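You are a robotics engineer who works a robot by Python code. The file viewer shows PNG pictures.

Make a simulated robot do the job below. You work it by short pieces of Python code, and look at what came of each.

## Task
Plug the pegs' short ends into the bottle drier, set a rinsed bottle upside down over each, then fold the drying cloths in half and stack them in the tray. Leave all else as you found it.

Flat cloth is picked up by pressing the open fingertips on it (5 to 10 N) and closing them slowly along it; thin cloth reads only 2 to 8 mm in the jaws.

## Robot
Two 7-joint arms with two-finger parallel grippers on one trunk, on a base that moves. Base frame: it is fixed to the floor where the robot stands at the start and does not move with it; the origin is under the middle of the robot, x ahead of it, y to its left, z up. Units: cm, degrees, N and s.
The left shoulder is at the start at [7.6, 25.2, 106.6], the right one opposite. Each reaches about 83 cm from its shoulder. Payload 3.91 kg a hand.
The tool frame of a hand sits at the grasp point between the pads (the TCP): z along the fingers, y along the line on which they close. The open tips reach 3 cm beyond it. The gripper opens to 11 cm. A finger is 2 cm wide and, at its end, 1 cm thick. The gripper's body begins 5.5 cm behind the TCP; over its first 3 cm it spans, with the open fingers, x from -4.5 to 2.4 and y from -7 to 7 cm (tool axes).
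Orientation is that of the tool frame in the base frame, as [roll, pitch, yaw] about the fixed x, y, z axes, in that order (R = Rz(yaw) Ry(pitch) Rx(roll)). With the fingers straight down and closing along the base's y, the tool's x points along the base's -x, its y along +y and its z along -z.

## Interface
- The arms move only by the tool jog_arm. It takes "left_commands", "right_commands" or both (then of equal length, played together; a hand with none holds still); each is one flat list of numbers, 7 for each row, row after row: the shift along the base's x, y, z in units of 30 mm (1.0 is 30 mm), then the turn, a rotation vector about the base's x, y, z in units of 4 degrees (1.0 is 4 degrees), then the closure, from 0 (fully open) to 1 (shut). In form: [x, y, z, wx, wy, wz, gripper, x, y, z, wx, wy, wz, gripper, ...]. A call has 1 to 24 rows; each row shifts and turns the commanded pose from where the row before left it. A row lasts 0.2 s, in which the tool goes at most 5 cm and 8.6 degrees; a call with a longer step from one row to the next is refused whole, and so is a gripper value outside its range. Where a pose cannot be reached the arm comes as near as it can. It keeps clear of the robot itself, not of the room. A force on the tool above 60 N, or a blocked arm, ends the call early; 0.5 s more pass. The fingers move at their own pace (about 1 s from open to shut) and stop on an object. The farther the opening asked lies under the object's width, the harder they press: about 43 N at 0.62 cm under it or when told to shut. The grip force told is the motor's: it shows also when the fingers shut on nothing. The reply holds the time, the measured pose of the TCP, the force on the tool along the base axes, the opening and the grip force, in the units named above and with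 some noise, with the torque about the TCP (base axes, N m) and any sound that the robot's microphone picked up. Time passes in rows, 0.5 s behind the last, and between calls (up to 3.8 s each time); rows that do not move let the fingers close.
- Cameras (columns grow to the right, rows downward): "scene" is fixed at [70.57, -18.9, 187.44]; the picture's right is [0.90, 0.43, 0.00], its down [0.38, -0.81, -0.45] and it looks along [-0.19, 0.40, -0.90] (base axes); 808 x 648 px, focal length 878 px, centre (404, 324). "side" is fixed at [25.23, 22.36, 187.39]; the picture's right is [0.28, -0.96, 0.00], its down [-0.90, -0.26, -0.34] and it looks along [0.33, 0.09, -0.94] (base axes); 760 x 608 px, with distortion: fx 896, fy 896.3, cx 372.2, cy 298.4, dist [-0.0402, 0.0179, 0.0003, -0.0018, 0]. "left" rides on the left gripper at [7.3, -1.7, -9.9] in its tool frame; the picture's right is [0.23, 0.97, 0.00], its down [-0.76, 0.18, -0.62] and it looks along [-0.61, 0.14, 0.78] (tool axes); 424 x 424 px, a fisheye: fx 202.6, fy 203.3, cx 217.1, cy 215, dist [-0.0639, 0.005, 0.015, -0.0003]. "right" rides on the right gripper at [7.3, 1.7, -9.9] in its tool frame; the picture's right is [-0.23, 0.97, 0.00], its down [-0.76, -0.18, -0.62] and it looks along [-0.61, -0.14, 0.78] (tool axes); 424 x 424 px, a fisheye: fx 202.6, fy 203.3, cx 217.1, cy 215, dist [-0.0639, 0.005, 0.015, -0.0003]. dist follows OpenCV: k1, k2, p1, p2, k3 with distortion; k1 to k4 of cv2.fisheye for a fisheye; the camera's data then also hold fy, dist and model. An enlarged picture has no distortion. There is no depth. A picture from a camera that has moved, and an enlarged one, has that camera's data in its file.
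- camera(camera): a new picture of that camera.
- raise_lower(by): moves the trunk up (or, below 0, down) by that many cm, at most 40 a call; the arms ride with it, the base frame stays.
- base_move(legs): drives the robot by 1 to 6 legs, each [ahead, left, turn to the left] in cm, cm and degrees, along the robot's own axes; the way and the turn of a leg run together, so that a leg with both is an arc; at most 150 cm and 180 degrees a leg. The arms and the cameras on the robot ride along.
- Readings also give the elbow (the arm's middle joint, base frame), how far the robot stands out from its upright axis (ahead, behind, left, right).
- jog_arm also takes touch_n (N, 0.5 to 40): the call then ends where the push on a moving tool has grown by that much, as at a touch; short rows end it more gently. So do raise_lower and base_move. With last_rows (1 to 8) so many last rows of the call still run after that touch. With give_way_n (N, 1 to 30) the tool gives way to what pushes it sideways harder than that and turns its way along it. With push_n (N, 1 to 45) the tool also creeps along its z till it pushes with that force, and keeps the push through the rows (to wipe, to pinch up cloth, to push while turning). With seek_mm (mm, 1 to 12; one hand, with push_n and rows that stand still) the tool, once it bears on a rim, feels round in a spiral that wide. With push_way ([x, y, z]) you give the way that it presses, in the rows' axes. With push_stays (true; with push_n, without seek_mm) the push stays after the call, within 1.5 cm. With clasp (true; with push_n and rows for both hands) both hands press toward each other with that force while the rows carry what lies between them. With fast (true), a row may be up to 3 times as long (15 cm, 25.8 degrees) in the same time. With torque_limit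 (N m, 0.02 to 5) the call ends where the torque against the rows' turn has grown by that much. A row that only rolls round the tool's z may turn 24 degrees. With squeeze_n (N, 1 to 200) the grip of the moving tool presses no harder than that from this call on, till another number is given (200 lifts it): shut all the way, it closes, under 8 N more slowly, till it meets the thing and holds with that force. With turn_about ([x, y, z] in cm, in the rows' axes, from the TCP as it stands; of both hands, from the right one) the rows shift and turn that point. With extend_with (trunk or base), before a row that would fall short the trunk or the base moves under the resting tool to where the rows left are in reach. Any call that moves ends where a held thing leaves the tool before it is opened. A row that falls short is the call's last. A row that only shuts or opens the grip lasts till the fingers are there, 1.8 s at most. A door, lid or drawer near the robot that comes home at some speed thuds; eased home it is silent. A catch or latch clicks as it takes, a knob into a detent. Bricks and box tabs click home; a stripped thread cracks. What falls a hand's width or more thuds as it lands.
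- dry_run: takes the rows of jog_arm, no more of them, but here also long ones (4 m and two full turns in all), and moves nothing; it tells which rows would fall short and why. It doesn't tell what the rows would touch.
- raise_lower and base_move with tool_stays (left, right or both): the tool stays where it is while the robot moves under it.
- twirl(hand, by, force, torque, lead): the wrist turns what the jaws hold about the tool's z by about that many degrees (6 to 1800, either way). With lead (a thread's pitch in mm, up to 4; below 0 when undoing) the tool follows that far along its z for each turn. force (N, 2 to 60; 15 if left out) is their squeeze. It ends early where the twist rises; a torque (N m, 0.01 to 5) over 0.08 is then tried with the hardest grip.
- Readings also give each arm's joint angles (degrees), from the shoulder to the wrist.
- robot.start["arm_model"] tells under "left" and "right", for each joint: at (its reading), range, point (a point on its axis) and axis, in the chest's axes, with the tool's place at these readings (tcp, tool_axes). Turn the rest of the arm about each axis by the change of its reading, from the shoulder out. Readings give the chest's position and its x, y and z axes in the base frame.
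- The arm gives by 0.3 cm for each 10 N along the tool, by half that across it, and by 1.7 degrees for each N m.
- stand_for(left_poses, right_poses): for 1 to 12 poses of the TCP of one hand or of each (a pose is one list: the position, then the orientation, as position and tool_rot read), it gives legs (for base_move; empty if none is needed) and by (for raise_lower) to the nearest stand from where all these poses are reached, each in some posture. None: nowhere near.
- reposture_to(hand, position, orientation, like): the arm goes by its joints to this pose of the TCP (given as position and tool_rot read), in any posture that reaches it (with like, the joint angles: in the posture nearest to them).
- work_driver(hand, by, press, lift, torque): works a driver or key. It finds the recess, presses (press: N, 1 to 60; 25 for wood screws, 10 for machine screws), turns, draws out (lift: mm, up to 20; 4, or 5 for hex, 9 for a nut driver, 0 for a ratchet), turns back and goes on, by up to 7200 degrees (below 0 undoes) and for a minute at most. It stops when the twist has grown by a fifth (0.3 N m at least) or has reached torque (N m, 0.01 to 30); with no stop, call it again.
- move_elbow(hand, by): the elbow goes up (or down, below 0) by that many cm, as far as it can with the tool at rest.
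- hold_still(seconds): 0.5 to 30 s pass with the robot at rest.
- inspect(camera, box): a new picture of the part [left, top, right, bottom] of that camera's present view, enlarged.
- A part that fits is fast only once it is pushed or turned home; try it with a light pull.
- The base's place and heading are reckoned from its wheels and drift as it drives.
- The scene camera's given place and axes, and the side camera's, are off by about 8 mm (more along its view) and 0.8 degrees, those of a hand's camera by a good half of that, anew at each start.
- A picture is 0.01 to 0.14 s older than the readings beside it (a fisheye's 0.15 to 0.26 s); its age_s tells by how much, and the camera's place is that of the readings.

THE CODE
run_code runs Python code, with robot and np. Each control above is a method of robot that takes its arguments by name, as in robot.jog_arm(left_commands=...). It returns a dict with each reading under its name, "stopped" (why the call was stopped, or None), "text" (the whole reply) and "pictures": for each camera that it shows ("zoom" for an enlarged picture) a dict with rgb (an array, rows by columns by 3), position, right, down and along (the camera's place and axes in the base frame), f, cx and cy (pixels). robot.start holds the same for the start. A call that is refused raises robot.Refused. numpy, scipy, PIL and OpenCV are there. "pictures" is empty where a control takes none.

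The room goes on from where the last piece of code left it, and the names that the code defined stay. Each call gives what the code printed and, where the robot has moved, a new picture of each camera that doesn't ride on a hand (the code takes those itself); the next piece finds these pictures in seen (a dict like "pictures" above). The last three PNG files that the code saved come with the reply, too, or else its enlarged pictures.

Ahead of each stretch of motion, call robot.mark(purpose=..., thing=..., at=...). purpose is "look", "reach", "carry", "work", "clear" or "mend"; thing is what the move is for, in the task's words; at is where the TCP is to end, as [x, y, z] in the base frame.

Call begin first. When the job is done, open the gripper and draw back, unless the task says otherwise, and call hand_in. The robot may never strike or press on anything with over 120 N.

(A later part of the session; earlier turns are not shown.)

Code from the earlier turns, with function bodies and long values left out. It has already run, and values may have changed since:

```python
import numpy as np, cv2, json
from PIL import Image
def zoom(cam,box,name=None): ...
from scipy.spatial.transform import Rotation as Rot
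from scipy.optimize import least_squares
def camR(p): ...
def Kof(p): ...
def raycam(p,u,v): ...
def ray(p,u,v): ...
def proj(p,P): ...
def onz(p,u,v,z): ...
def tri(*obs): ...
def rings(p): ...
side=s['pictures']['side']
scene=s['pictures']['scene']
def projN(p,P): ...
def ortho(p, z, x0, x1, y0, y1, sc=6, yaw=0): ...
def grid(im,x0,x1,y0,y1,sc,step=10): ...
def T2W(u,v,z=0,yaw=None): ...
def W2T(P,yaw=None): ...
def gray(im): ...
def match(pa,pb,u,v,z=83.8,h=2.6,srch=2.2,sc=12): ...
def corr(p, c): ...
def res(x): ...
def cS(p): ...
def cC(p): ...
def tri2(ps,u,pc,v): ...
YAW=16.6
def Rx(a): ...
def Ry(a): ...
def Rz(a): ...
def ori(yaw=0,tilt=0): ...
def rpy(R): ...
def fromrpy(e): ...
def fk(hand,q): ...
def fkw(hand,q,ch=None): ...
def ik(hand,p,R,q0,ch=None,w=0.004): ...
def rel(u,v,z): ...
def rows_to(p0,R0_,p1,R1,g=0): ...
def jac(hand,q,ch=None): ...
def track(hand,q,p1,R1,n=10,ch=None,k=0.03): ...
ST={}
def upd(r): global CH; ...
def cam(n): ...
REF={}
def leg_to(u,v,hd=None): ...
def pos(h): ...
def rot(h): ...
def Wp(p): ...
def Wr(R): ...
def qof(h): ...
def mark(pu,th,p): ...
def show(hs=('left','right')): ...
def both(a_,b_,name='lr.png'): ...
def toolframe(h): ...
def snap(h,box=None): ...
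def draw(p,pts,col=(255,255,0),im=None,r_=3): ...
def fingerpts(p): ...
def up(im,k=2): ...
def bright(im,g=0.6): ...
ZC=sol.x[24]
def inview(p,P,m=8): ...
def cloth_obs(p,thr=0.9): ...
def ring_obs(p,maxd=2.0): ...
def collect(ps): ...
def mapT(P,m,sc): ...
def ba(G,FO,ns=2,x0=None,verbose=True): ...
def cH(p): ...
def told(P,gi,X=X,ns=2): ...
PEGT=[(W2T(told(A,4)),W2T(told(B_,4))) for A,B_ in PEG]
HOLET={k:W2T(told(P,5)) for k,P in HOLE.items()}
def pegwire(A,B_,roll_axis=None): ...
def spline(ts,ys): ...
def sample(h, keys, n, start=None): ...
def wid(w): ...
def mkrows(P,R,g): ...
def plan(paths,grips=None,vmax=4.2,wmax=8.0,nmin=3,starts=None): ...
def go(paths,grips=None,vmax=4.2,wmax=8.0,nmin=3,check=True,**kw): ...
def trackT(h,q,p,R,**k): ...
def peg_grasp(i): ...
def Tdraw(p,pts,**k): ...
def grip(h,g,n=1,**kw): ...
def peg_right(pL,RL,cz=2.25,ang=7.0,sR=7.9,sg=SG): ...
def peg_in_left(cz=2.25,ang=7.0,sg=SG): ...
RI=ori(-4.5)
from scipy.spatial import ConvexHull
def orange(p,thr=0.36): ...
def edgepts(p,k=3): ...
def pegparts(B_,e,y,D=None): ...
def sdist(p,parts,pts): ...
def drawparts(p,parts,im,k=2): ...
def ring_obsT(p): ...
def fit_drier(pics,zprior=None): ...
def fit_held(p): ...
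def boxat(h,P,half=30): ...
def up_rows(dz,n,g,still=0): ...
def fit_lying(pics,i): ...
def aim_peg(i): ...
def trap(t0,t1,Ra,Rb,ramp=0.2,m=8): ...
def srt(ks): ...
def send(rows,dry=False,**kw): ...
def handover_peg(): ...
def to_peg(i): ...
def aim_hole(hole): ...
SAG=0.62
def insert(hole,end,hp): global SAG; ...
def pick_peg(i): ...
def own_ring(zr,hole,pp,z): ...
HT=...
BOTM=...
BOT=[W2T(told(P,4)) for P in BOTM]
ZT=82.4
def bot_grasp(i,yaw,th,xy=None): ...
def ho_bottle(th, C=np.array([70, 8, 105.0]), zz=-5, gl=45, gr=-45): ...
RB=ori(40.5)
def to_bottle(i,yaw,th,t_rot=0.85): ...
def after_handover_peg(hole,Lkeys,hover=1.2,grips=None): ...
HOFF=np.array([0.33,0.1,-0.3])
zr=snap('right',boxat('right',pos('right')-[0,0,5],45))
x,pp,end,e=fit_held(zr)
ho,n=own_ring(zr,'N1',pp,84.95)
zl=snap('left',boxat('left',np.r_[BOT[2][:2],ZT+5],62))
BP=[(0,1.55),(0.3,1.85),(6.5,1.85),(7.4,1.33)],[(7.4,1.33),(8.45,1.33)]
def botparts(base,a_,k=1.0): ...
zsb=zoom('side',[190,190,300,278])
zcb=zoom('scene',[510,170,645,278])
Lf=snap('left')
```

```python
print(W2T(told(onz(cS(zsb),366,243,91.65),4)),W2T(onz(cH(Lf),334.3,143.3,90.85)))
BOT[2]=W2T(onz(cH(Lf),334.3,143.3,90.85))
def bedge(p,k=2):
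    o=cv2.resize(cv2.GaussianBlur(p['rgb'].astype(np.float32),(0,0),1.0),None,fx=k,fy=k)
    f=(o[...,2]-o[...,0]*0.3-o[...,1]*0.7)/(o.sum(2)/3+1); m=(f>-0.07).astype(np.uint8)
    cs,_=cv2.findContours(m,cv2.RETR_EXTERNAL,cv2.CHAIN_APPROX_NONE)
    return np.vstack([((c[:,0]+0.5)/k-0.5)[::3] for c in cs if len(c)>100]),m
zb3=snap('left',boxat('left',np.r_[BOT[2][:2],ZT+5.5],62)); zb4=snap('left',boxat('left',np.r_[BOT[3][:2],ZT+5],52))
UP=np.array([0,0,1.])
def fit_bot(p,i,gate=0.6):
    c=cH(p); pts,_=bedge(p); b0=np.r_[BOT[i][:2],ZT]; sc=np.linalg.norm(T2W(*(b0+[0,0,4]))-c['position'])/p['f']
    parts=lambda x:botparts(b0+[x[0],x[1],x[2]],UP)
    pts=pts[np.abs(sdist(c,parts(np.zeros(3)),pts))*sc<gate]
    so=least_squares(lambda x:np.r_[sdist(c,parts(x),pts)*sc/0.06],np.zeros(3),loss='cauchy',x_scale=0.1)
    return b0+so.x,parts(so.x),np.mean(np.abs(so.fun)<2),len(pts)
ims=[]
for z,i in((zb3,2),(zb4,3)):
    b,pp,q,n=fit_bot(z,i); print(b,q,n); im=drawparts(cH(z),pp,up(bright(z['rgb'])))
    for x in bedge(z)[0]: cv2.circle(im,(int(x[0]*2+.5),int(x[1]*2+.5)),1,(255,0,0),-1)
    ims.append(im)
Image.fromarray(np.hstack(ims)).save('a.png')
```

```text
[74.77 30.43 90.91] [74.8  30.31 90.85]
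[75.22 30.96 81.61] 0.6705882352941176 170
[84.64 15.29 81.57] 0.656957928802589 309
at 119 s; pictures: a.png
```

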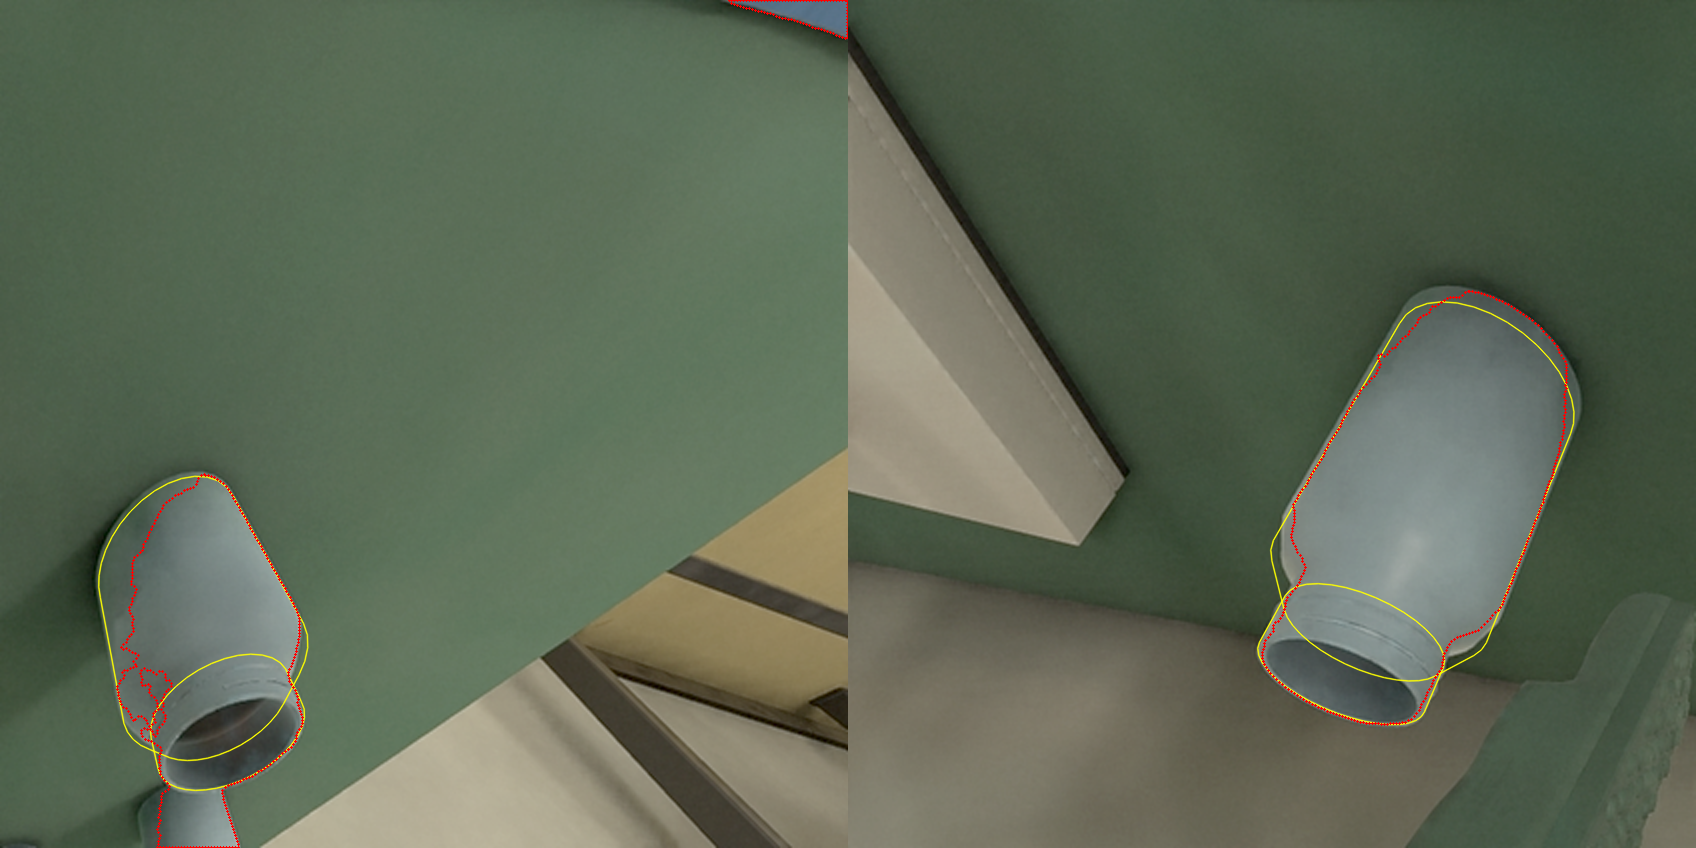

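```python
from scipy.ndimage import map_coordinates
BD=dict(R=1.8,h1=6.2,h2=7.2,rn=1.28,H=8.45)
def botparts(base,a_,D=None):
    D=D or BD; R,h1,h2,rn,H_=[D[k] for k in('R','h1','h2','rn','H')]
    y=np.cross(a_,[1,0.1,0.]);y/=np.linalg.norm(y); z=np.cross(a_,y); an=np.linspace(0,2*np.pi,40,endpoint=False); C=np.outer(np.cos(an),y)+np.outer(np.sin(an),z)
    prs=[(0,R-0.25),(0.08,R-0.07),(0.25,R),(h1,R),(h1+0.45*(h2-h1),R-0.25*(R-rn)),(h2,rn)],[(h2,rn),(H_,rn)]
    return [np.vstack([base+a_*s_+C*r_ for s_,r_ in pr]) for pr in prs]
def silh(c,parts,step=5):
    out=[]
    for j,P in enumerate(parts):
        q=proj(c,Rz(YAW).apply(P)); hv=q[ConvexHull(q).vertices]; hv=np.vstack([hv,hv[:1]]); seg=np.diff(hv,axis=0); ln=np.linalg.norm(seg,axis=1); cs=np.r_[0,np.cumsum(ln)]
        ss=np.arange(0,cs[-1],step); i=np.clip(np.searchsorted(cs,ss,'right')-1,0,len(seg)-1); pt=hv[i]+seg[i]*((ss-cs[i])/ln[i])[:,None]; n=np.c_[seg[i,1],-seg[i,0]]/ln[i,None]
        k=sdist(c,parts,pt)>-0.3; out.append(np.c_[pt,n][k])
    return np.vstack(out)
def find_edges(p,c,parts,rng):
    S=silh(c,parts); im=cv2.GaussianBlur(np.log(p['rgb'].astype(np.float32)+8),(0,0),1.0); h_,w_=im.shape[:2]
    ts=np.arange(-rng,rng+0.1,0.5); X_=S[:,None,:2]+ts[None,:,None]*S[:,None,2:]
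    V=np.stack([map_coordinates(im[...,k],[X_[...,1],X_[...,0]],order=1,mode='nearest') for k in range(3)],-1)
    g=np.gradient(V,axis=1); mag=np.linalg.norm(g,axis=2)+1.5*np.abs(g[...,2]-g[...,1]); mag=mag*np.exp(-0.5*(ts/rng)**2); j=mag.argmax(1)
    pts=X_[np.arange(len(S)),j]; ok=(mag.max(1)>0.012)&(pts[:,0]>2)&(pts[:,1]>2)&(pts[:,0]<w_-3)&(pts[:,1]<h_-3); return pts[ok]
def edge_fit(obs,parts,x0,sig,rngs=(0.5,0.3,0.15)):
    # obs: list of (picture, corrected camera)
    x=np.array(x0,float); sig=np.array(sig,float)
    for rg in rngs:
        E=[]
        for p,c in obs:
            sc=np.linalg.norm(T2W(*parts(x)[0].mean(0))-c['position'])/p['f']; E.append((c,find_edges(p,c,parts(x),max(rg/sc,2)),sc))
        def f(x):
            r=np.concatenate([sdist(c,parts(x),pts)*sc/(rg/5) for c,pts,sc in E]); r=np.sign(r)*np.sqrt(np.log1p(r*r))
            return np.r_[r,(x-x0)/sig]
        so=least_squares(f,x,x_scale=sig); x=so.x
    return x,float(np.mean(np.abs(so.fun[:-len(x)])<1.2)),len(so.fun)
ks=list(BD); ZM=ZC-0.15
m0=W2T(BOTM[3])
def prt(x): return botparts(np.r_[m0[:2]+x[:2],ZM+x[2]],UP,{k:BD[k]+x[3+j] for j,k in enumerate(ks)})
x,q,n=edge_fit([(REF['sB2'],cS(REF['sB2'])),(REF['cB2'],cC(REF['cB2']))],prt,np.zeros(8),[.5,.5,.1,.2,.4,.4,.2,.4]); print(x,q,n)
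ia=drawparts(cC(REF['cB2']),prt(x),bright(REF['cB2']['rgb']),1)
BD={k:BD[k]+x[3+j] for j,k in enumerate(ks)}; print(BD)
def fit_bot(p,i):
    b0=np.r_[BOT[i][:2],ZT]; prt=lambda x:botparts(b0+x,UP)
    x,q,n=edge_fit([(p,cH(p))],prt,np.zeros(3),[.5,.5,.05]); return b0+x,prt(x),q,n
ims=[]
for z,i in((zb3,2),(zb4,3)):
    b,pp,q,n=fit_bot(z,i); print(b,q,n); ims.append(drawparts(cH(z),pp,up(bright(z['rgb'])))); BOT[i]=b
Image.fromarray(np.hstack(ims)).save('a.png');Image.fromarray(ia).save('b.png')
```

```text
[-0.02 -0.08  0.14 -0.01 -0.45 -0.46 -0.04 -0.23] 1.0 302
{'R': np.float64(1.7852905786038373), 'h1': np.float64(5.753545607578697), 'h2': np.float64(6.7411341277770385), 'rn': np.float64(1.244670775886539), 'H': np.float64(8.224876659624965)}
[74.95 30.54 82.38] 0.872093023255814 89
[83.63 15.86 82.46] 0.9916666666666667 123
at 119 s; pictures: a.png, b.png
```

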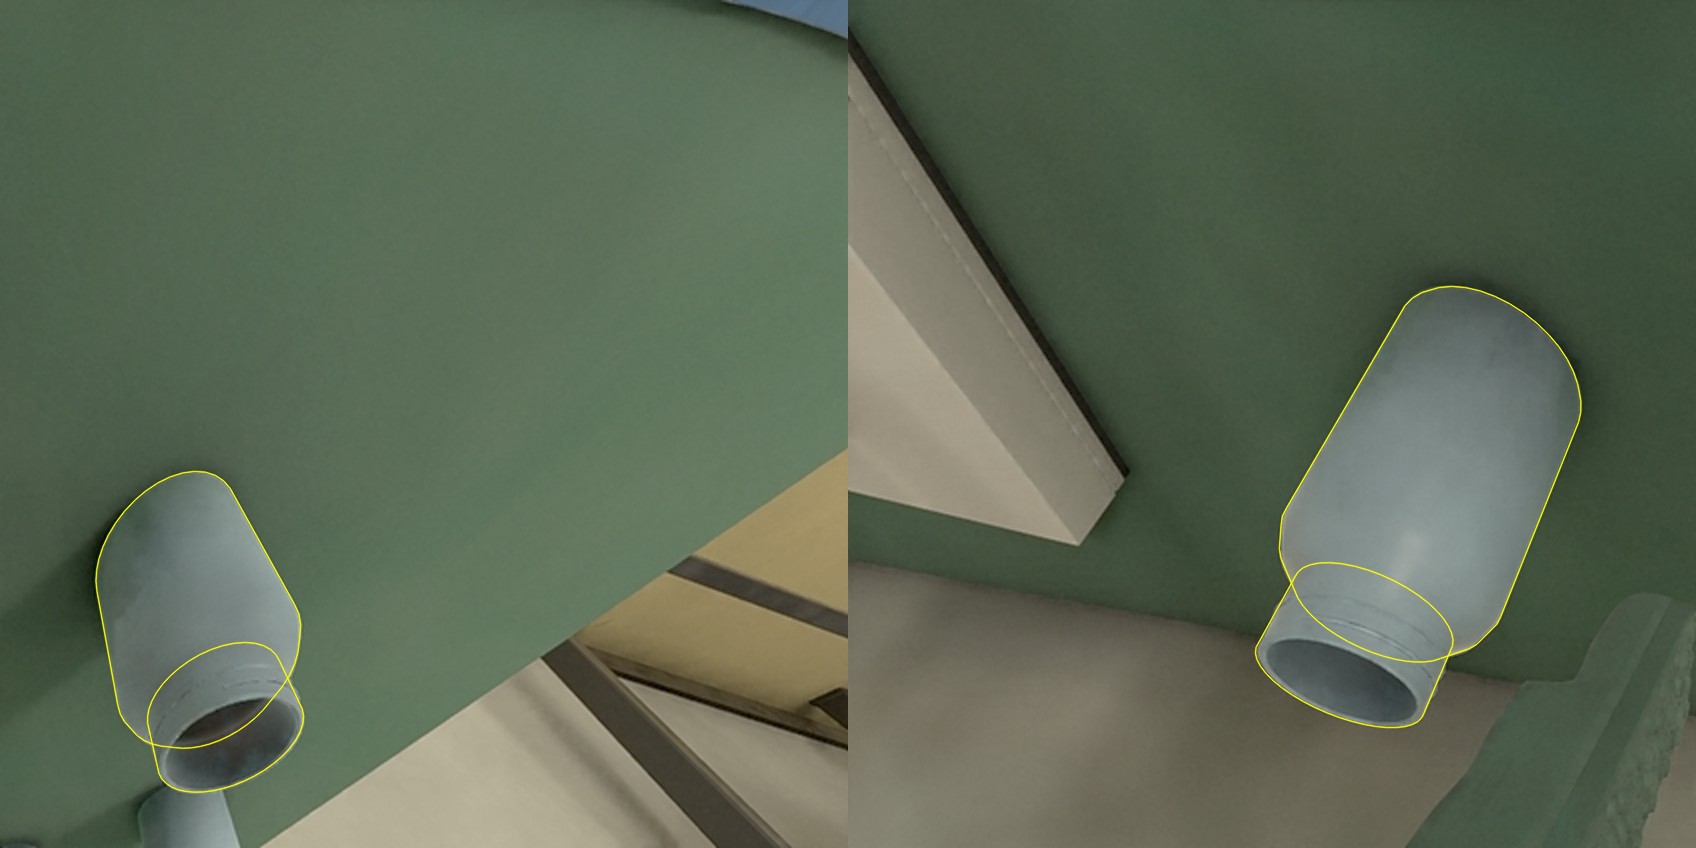

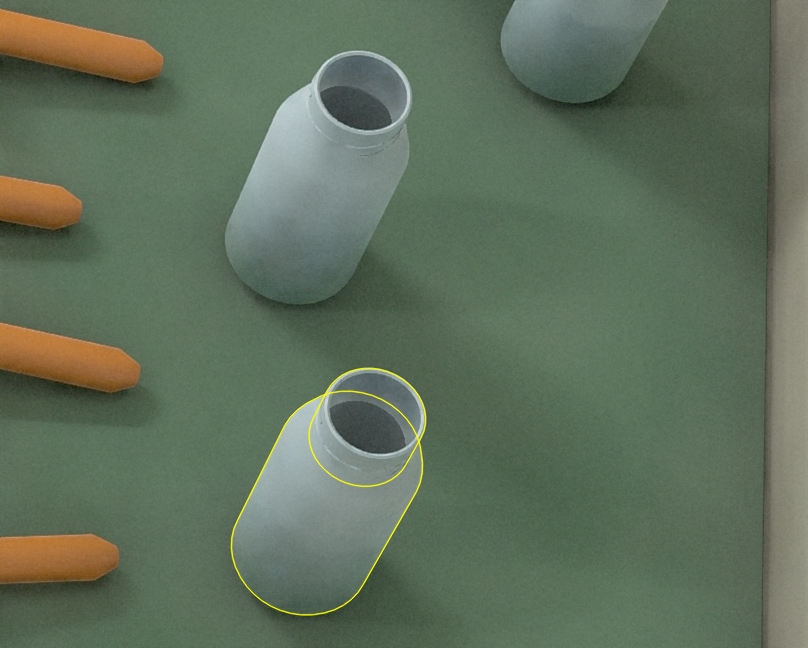

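```python
HG=4.4; DR=2.7
def bot_grasp(i,yaw,th):
    R=ori(yaw,th); c=np.r_[BOT[i][:2],ZT+HG]; return c-R.apply([0,0,1.8]),R
def ho_bottle(th,C=np.array([70,8,107.]),zz=-5,gl=50,gr=-40):
    RL=Rz(zz)*Ry(gl)*Rx(-90)*ori(0,th); RR=Rz(zz)*Ry(gr)*Rx(90)*ori(0,0); a_=RR.apply([0,0,1.])
    return C-RL.apply([0,0,1.8]),RL,C-a_*(HG+3-DR),RR,a_
p,R=bot_grasp(2,0,25); zt_=R.apply([0,0,1.]); pr=pos('right'); pl=pos('left')
mark('mend','bottle',p-zt_*4)
go({'left':[(0.3,pl+[-2,0.6,2.6],None),(0.72,p-zt_*7.6,None),(1,p-zt_*4,R)],'right':[(0.35,pr+[0,0,SAG],None),(1,pr+[0,0,5+SAG],None)]},{'right':[(0.12,wid(3.0)),(0.75,wid(5.8))]},nmin=10); show()
def aim_bot(i,yaw,th):
    z=snap('left',boxat('left',np.r_[BOT[i][:2],ZT+5],70)); b,pp,q,n=fit_bot(z,i); print('bottle',i,b-np.r_[BOT[i][:2],ZT],round(q,2),n)
    Image.fromarray(drawparts(cH(z),pp,up(bright(z['rgb'])))).save('b.png')
    assert q>0.7 and n>60; BOT[i]=b; return bot_grasp(i,yaw,th)
p,R=aim_bot(2,0,25)
```

```text
left [72.54 30.59 91.94] z [ 0.42  0.   -0.91] w 6.18 gf 0.1 F [ 0.07 -0.12 -0.3 ] q [ 117.   49. -101.  117.   62.  -72.   74.] el [ 50.  57. 114.]
right [79.34  1.85 96.  ] z [-0. -0. -1.] w 5.75 gf 0.0 F [ 0.09  0.29 -0.1 ] q [119.  15. -94.  70.  94. -88.  60.] el [ 59. -22. 116.]
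stopped None chest [ 24.62   8.99 115.53] t 121.5
bottle 2 [-0.01  0.04 -0.09] 0.92 139
at 121 s; pictures: scene, side, b.png
```

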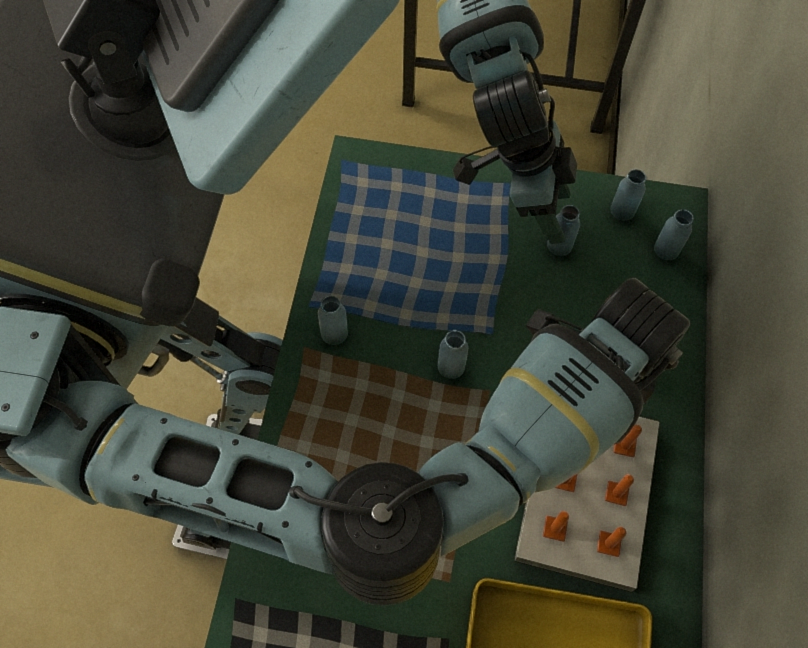

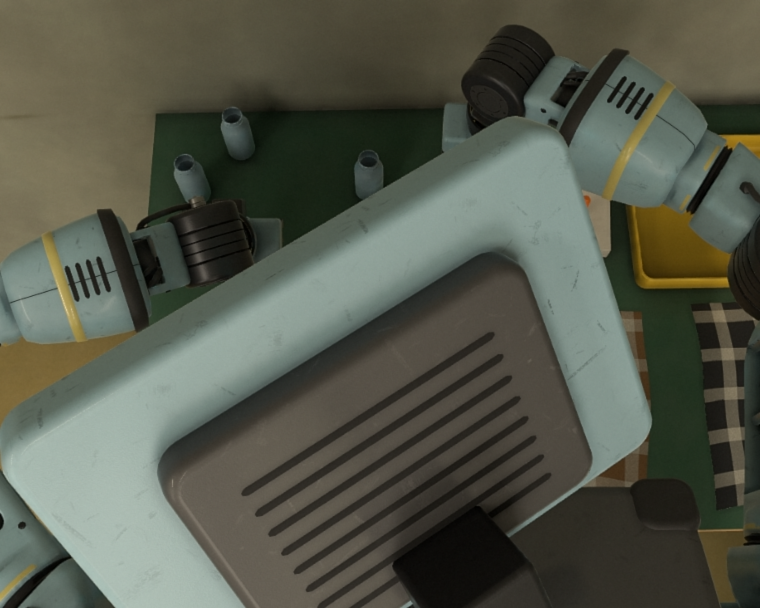

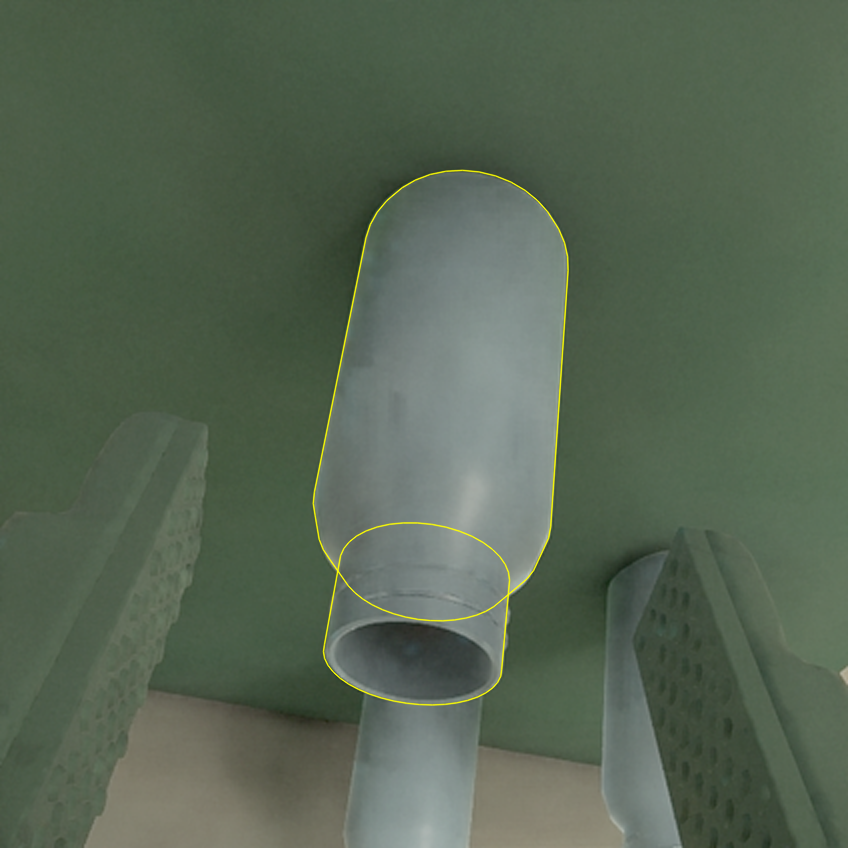

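```python
mark('reach','bottle',p)
go({'left':[(1,p,R)]},nmin=4); grip('left',1,squeeze_n=14); show(['left']); assert 3.2<ST['left_width']<3.9
def bot_paths(th,off=np.zeros(3),stand=None):
    pL,RL,pR,RR,a_=ho_bottle(th); pR=pR+off; p0=pos('left'); pr=pos('right'); tl=1 if stand else 0.8
    L=srt([(0.35*tl,p0+[-1.0,0,10],None),(tl,pL,None)]+trap(0.14*tl,tl,rot('left'),RL))
    Rr=srt([(0.3*tl,pr+[-1.5,0,5],None),(tl*0.98 if not stand else 1,pR-a_*4.6,None)]+([] if stand else [(1,pR,None)])+trap(0.08,0.95*tl,rot('right'),RR))
    return {'left':L,'right':Rr},(pL,RL,pR,RR,a_)
paths,(pL,RL,pR,RR,a_)=bot_paths(25,stand=True); print(pL,pR,a_)
mark('carry','bottle',pL)
go(paths,wmax=8.0); show()
base=pL+RL.apply([0,0,1.8])-a_*HG
zr=snap('right',boxat('right',base+a_*2.5,60)); zl=snap('left',boxat('left',base+a_*2.5,75))
Image.fromarray(np.hstack([drawparts(cH(z),botparts(base,a_),up(draw(cH(z),fingerpts(zr),im=bright(z['rgb']),col=(255,0,0),r_=2))) for z in(zl,zr)])).save('a.png')
```

```text
left [74.23 30.57 88.45] z [ 0.42 -0.   -0.91] w 3.48 gf 11.6 F [ 0.01 -0.32 -0.3 ] q [ 114.   46. -103.  111.   59.  -68.   73.] el [ 51.  56. 113.]
stopped None chest [ 24.63   8.99 115.51] t 124.9
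[ 69.66   9.67 107.58] [ 69.59   3.32 107.  ] [ 0.09  1.   -0.  ]
left [ 69.64   9.68 107.58] z [ 0.19 -0.93 -0.33] w 3.48 gf 11.9 F [ 0.36 -0.53 -0.1 ] q [108.  43. -82. 113. 107. -25. 115.] el [ 52.  55. 111.]
right [ 69.26  -1.3  107.07] z [ 0.09  1.   -0.  ] w 5.75 gf 0.0 F [-0.71  0.42 -0.4 ] q [ 72.  49. -46. 110. 137. -41. -15.] el [ 45. -40. 100.]
stopped None chest [ 24.68   8.98 115.44] t 129.0
at 129 s; pictures: scene, side, a.png
```

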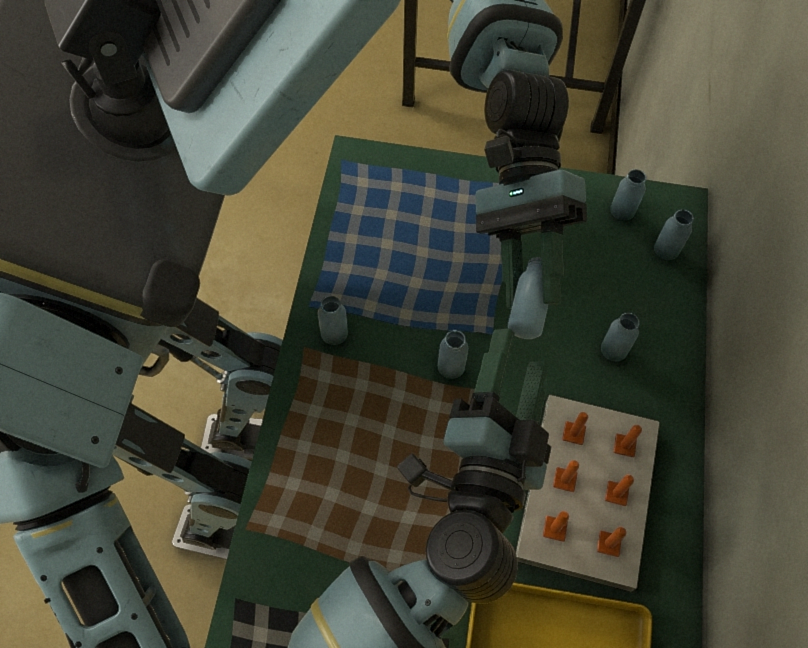

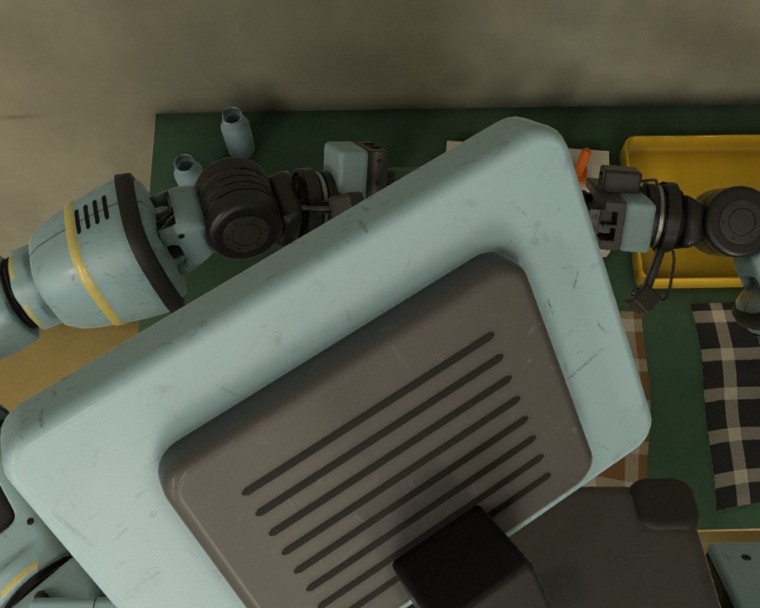

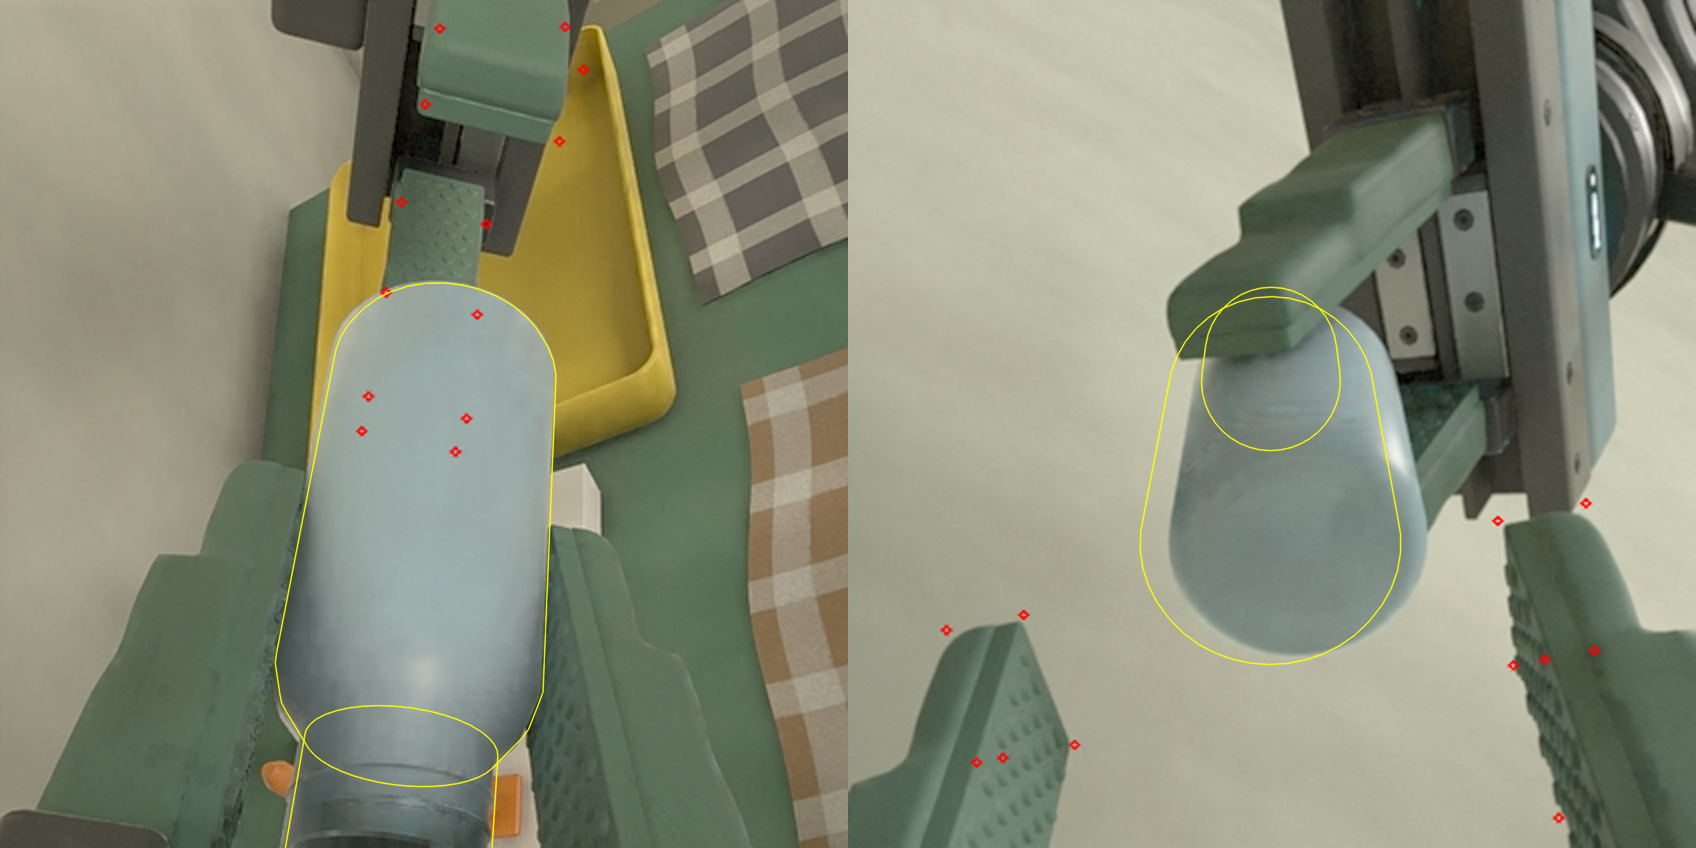

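```python
prt=lambda x:botparts(base+RR.apply(x),a_)
x,q,n=edge_fit([(zr,cH(zr))],prt,np.zeros(3),[.4,.4,.2],rngs=(0.6,0.3,0.15)); print(x,q,n)
BOFF=RR.apply([x[0],x[1],0]); assert np.linalg.norm(BOFF)<0.6
mark('reach','bottle',pR+BOFF)
go({'right':[(0.5,pR+BOFF-a_*2.5,None),(1,pR+BOFF,RR)]},nmin=5)
grip('right',1,squeeze_n=14); show(); assert 3.2<ST['right_width']<3.9
mark('clear','bottle',pL); grip('left',wid(6.2)); show()
zr=snap('right',boxat('right',base+a_*3.5,65))
def held_bot(z,x0=np.zeros(5)):
    o=W2T(z['tool'][0]); M=Rz(-YAW).as_matrix()@z['tool'][1]
    def ba_(x):
        a2=M@Rot.from_rotvec(np.radians([x[3],x[4],0])).apply([0,0,1.]); return o+M@[x[0],x[1],3-DR+x[2]],a2
    x,q,n=edge_fit([(z,cH(z))],lambda x:botparts(*ba_(x)),x0,[.3,.1,.3,0.5,1.0],rngs=(0.4,0.25,0.12)); b,a2=ba_(x)
    return x,q,b+a2*BD['H'],botparts(b,a2)
x,q,mouth,pp=held_bot(zr); print(x,q)
Image.fromarray(drawparts(cH(zr),pp,up(bright(zr['rgb'])))).save('a.png')
```

```text
[-0.1   0.38  0.28] 0.8865979381443299 100
left [ 69.63   9.68 107.6 ] z [ 0.19 -0.93 -0.33] w 3.48 gf 11.9 F [-0.3  -0.64 -0.1 ] q [108.  43. -82. 113. 107. -25. 115.] el [ 52.  55. 112.]
right [ 69.46   3.37 107.32] z [ 0.08  1.   -0.  ] w 3.51 gf 11.5 F [-0.34  0.62 -0.1 ] q [ 76.  44. -51. 109. 132. -36. -11.] el [ 48. -38. 100.]
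stopped None chest [ 24.6    8.98 115.56] t 132.4
left [ 69.63   9.68 107.58] z [ 0.19 -0.93 -0.33] w 6.18 gf 0.0 F [ 0.01 -0.32 -0.1 ] q [108.  43. -82. 113. 107. -25. 115.] el [ 52.  55. 112.]
right [ 69.43   3.36 107.34] z [ 0.08  1.   -0.  ] w 3.48 gf 11.5 F [-0.83  0.35  0.2 ] q [ 76.  44. -51. 109. 132. -36. -11.] el [ 48. -38. 100.]
stopped None chest [ 24.6    8.98 115.56] t 133.2
[-0.07 -0.01  0.02  0.34 -0.76] 0.875
at 133 s; pictures: scene, side, a.png
```

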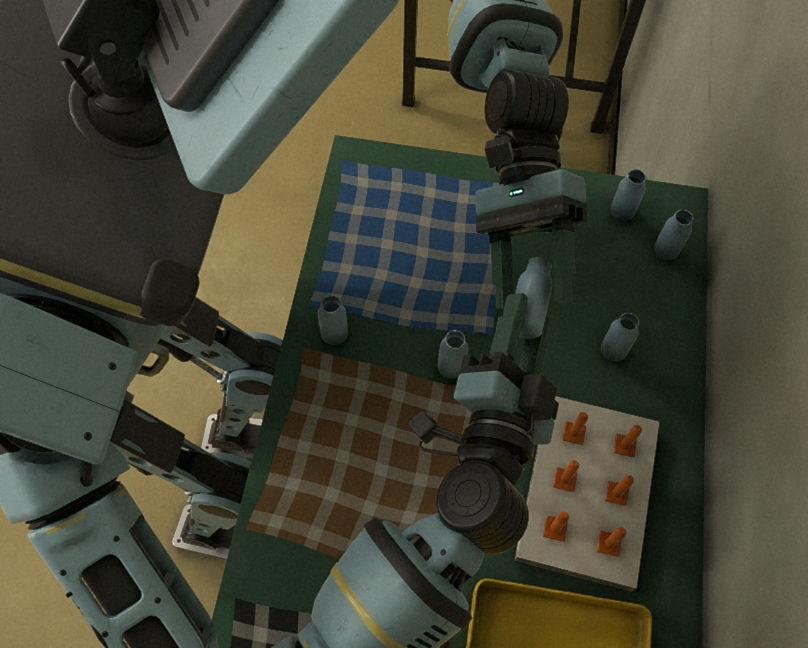

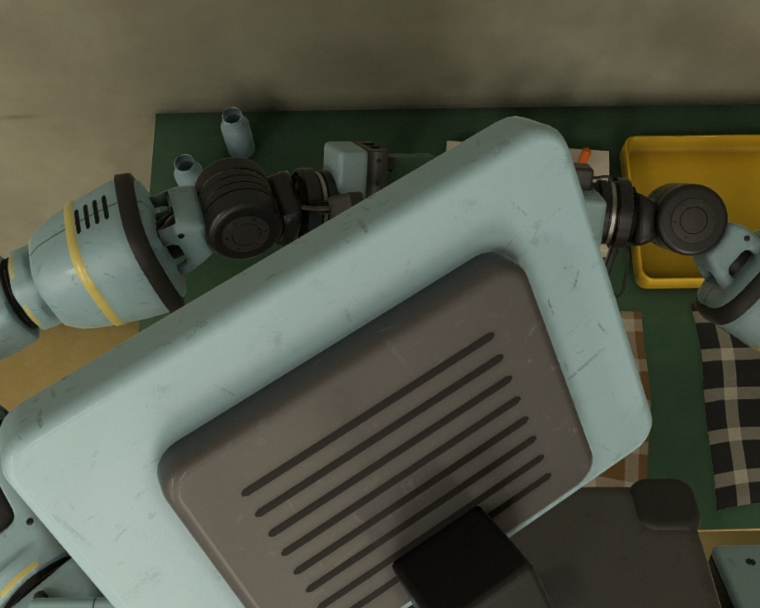

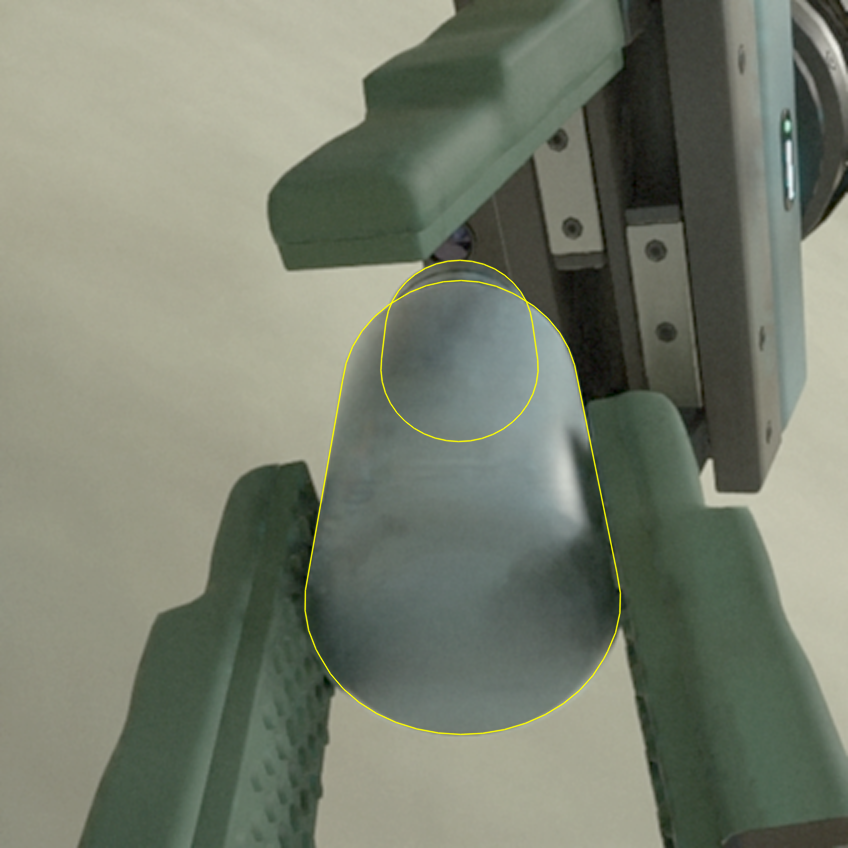

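```python
def to_bottle(i,yaw,th,t0=0.25,t_rot=0.88):
    p,R=bot_grasp(i,yaw,th); zt_=R.apply([0,0,1.]); return [(0.78,p-zt_*8.5+[0,0,1.5],None),(1,p-zt_*4,None)]+trap(t0,t_rot,rot('left'),R)
def after_handover_bot(peg,Lkeys,hover=1.3,grips=None):
    pr=pos('right'); a2=rot('right').apply([0,0,1.]); tgt=HT[peg]+[0,0,6.5+hover+8.52]
    Rr=srt([(0.2,pr-a2*3.5,None),(0.8,np.r_[tgt[:2]+(pr[:2]-tgt[:2])*0.05,tgt[2]+2.2],None),(1,tgt,None)]+trap(0.16,0.9,rot('right'),RB))
    mark('carry','bottle',tgt)
    r=go({'left':srt([(0.2,pos('left')+a2*5.5,None)]+Lkeys),'right':Rr},grips,wmax=8.4); assert not r['stopped']
after_handover_bot('F3',to_bottle(3,0,25,t0=0.18)); show()
def fit_stand(z,peg):
    # standing peg: collar and the shaft's visible part
    b0=HT[peg]-[0,0,1.6]
    def prt(x): return pegparts(b0+[x[0],x[1],x[2]],UP,Rz(-4.5+x[3]).apply([1,0,0.]))[1:]
    c=cH(z); pts=np.vstack(edgepts(z)); sc=22/z['f']; pts=pts[np.abs(sdist(c,prt(np.zeros(4)),pts))*sc<0.4]
    def f(x):
        r=sdist(c,prt(x),pts)*sc/0.03; return np.r_[np.sign(r)*np.sqrt(np.log1p(r*r)),x[2]/0.02,x[3]/3]
    so=least_squares(f,np.zeros(4),x_scale=[.1,.1,.1,1]); return HT[peg]+so.x[:3],prt(so.x),np.mean(np.abs(so.fun)<1.2),len(pts)
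def aim_place(peg):
    zr=snap('right',boxat('right',pos('right')-[0,0,5.5],68)); x,q,mouth,pp=held_bot(zr)
    z2=snap('right',boxat('right',HT[peg]+[0,0,2],36)); hp,pp2,q2,n=fit_stand(z2,peg)
    Image.fromarray(np.hstack([drawparts(cH(zr),pp,up(bright(zr['rgb']))),drawparts(cH(z2),pp2,up(bright(z2['rgb'])))])).save('a.png')
    print('held',x,round(q,2),'mouth',mouth,'peg',hp,hp-HT[peg],round(q2,2),n); return mouth,hp
mouth,hp=aim_place('F3'); p,R=aim_bot(3,0,25)
```

```text
left [81.2  15.87 92.06] z [ 0.42 -0.   -0.91] w 6.18 gf 0.0 F [ 0.26 -0.18 -0.5 ] q [ 120.   18. -106.   87.   70.  -68.   75.] el [ 59.  42. 116.]
right [ 84.49 -11.02 101.23] z [ 0.01  0.   -1.  ] w 3.48 gf 11.8 F [0.15 0.16 0.1 ] q [119.  24. -85.  60.  89. -97.  -4.] el [ 58. -27. 117.]
stopped None chest [ 24.61   8.96 115.54] t 138.1
held [-0.06 -0.02  0.07  0.22 -0.28] 0.86 mouth [ 84.65 -10.97  92.63] peg [ 84.51 -11.12  84.99] [ 0.01 -0.12  0.04] 0.91 272
bottle 3 [ 0.07 -0.07 -0.04] 0.93 138
at 138 s; pictures: scene, side, a.png, b.png
```

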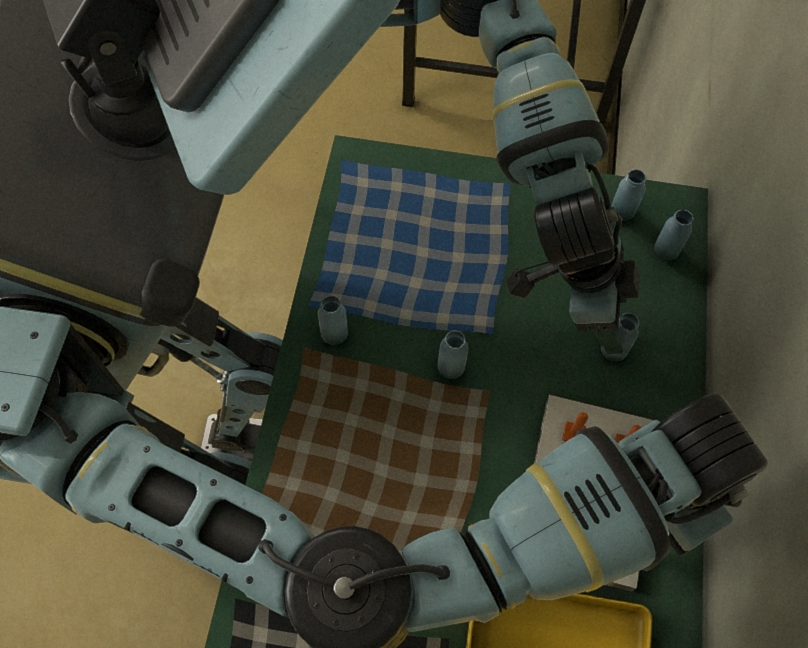

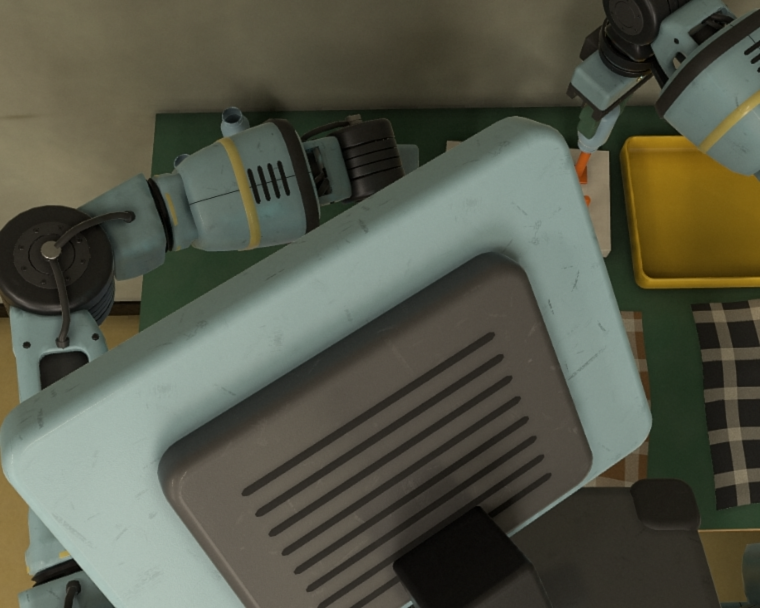

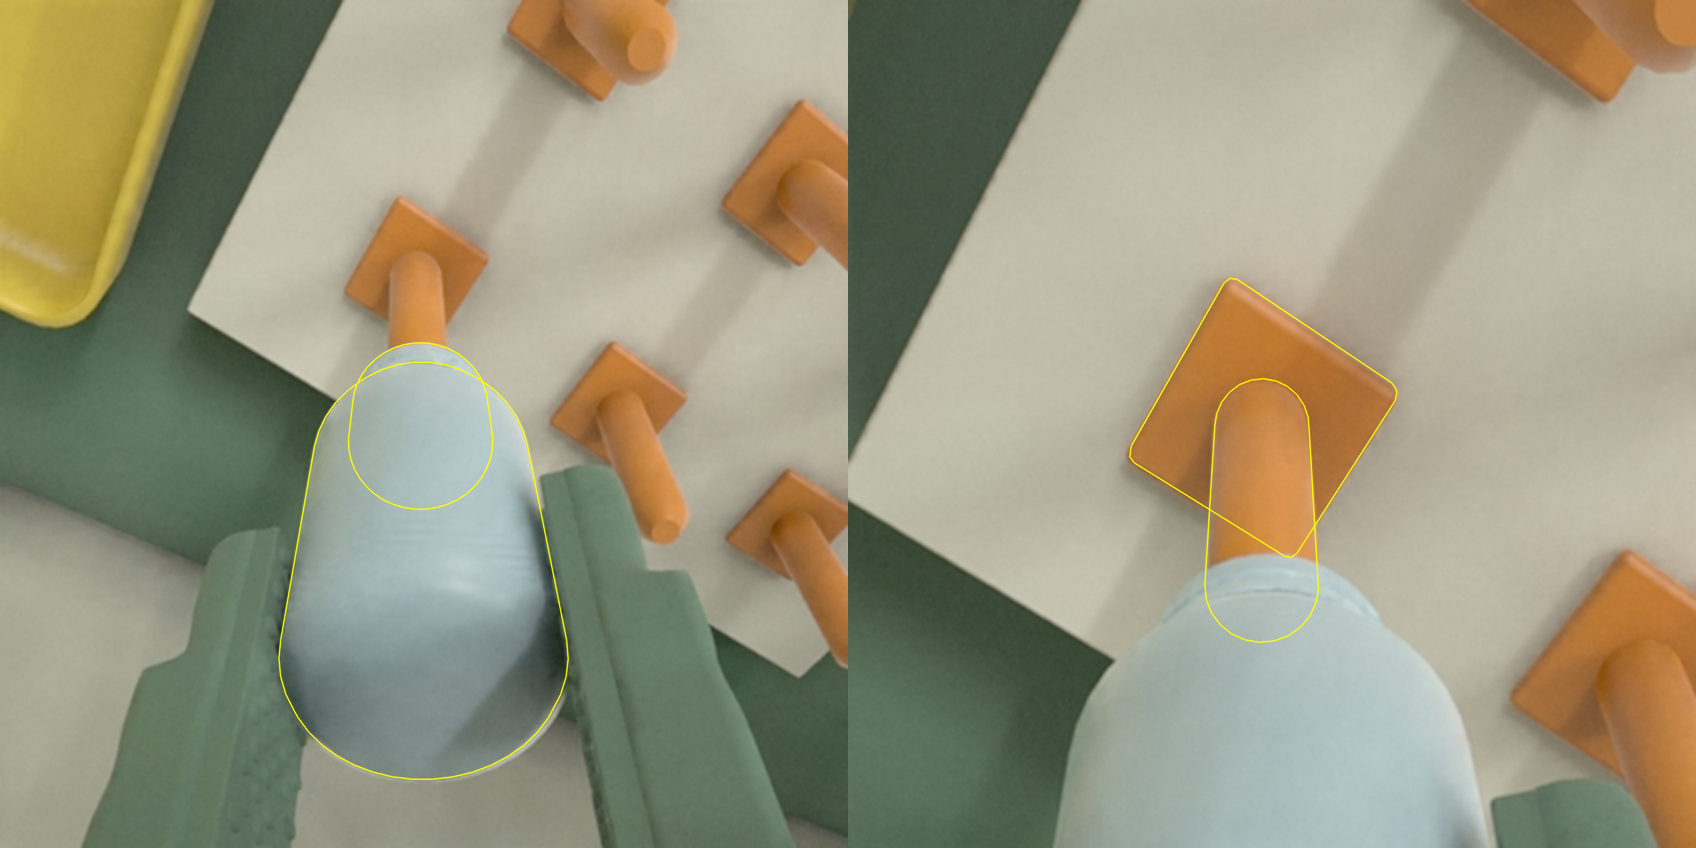

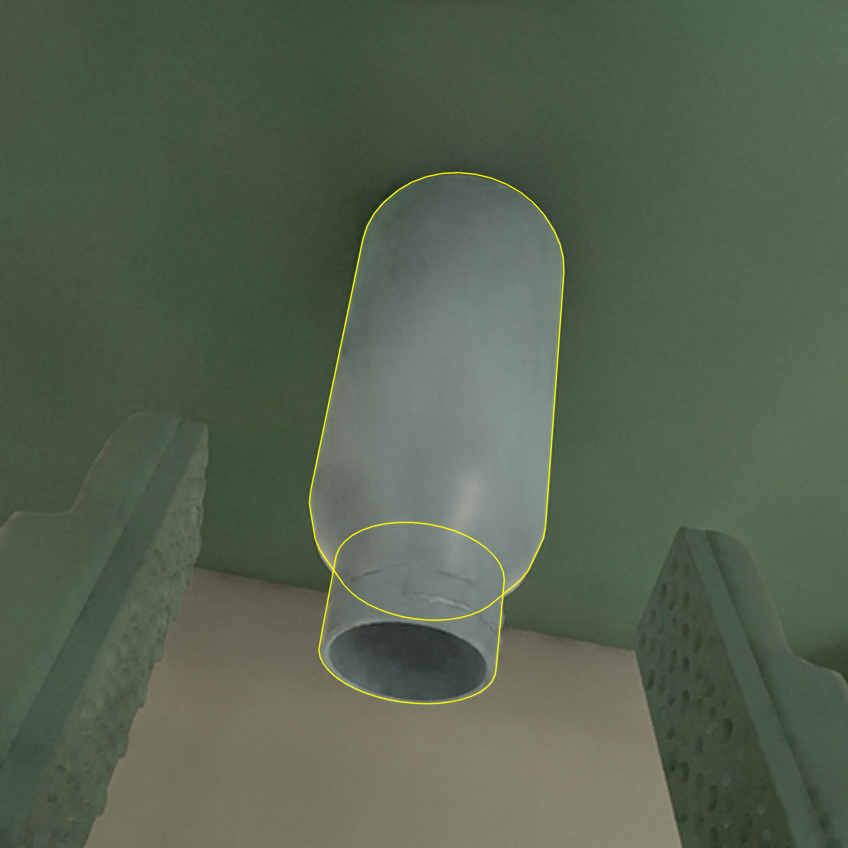

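```python
def lower_bot(peg,mouth,hp):
    global SAG
    d=hp-mouth; assert np.hypot(*d[:2])<0.6; p0=pos('right'); seat=p0+d+[0,0,0.4]; mark('carry','bottle',seat)
    r=go({'right':[(0.15,p0+[d[0],d[1],-0.7],RB),(0.8,seat+[0,0,0.7],RB),(1,seat-[0,0,0.35],RB)]},nmin=15,touch_n=3)
    F=W2T(ST['right_force']); over=pos('right')[2]-seat[2]; print(peg,'above seat',round(over,2),'F',F)
    SAG=0 if r['stopped'] else max(over+0.35,0)
    assert abs(over)<0.45
lower_bot('F3',mouth,hp); show(['right'])
z=zoom('side',[550,115,630,200],'a.png')
```

```text
STOPPED: stopped in row 15 (right hand): the force on the tool changed by as much as was asked; the commanded pose now lies on the row's line, as far along as the tool got
F3 above seat 0.03 F [-0.19  0.06  0.3 ]
right [ 84.32 -11.18  94.02] z [-0.  0. -1.] w 3.48 gf 11.7 F [-0.19  0.06  0.3 ] q [113.  25. -87.  62.  87. -90.  -3.] el [ 58. -27. 113.]
stopped stopped in row 15 (right hand): the force on the tool changed by as much as was asked; the commanded pose now lies on the row's line, as far along as the tool got chest [ 24.61   9.01 115.49] t 142.1
at 142 s; pictures: scene, side, a.png
```

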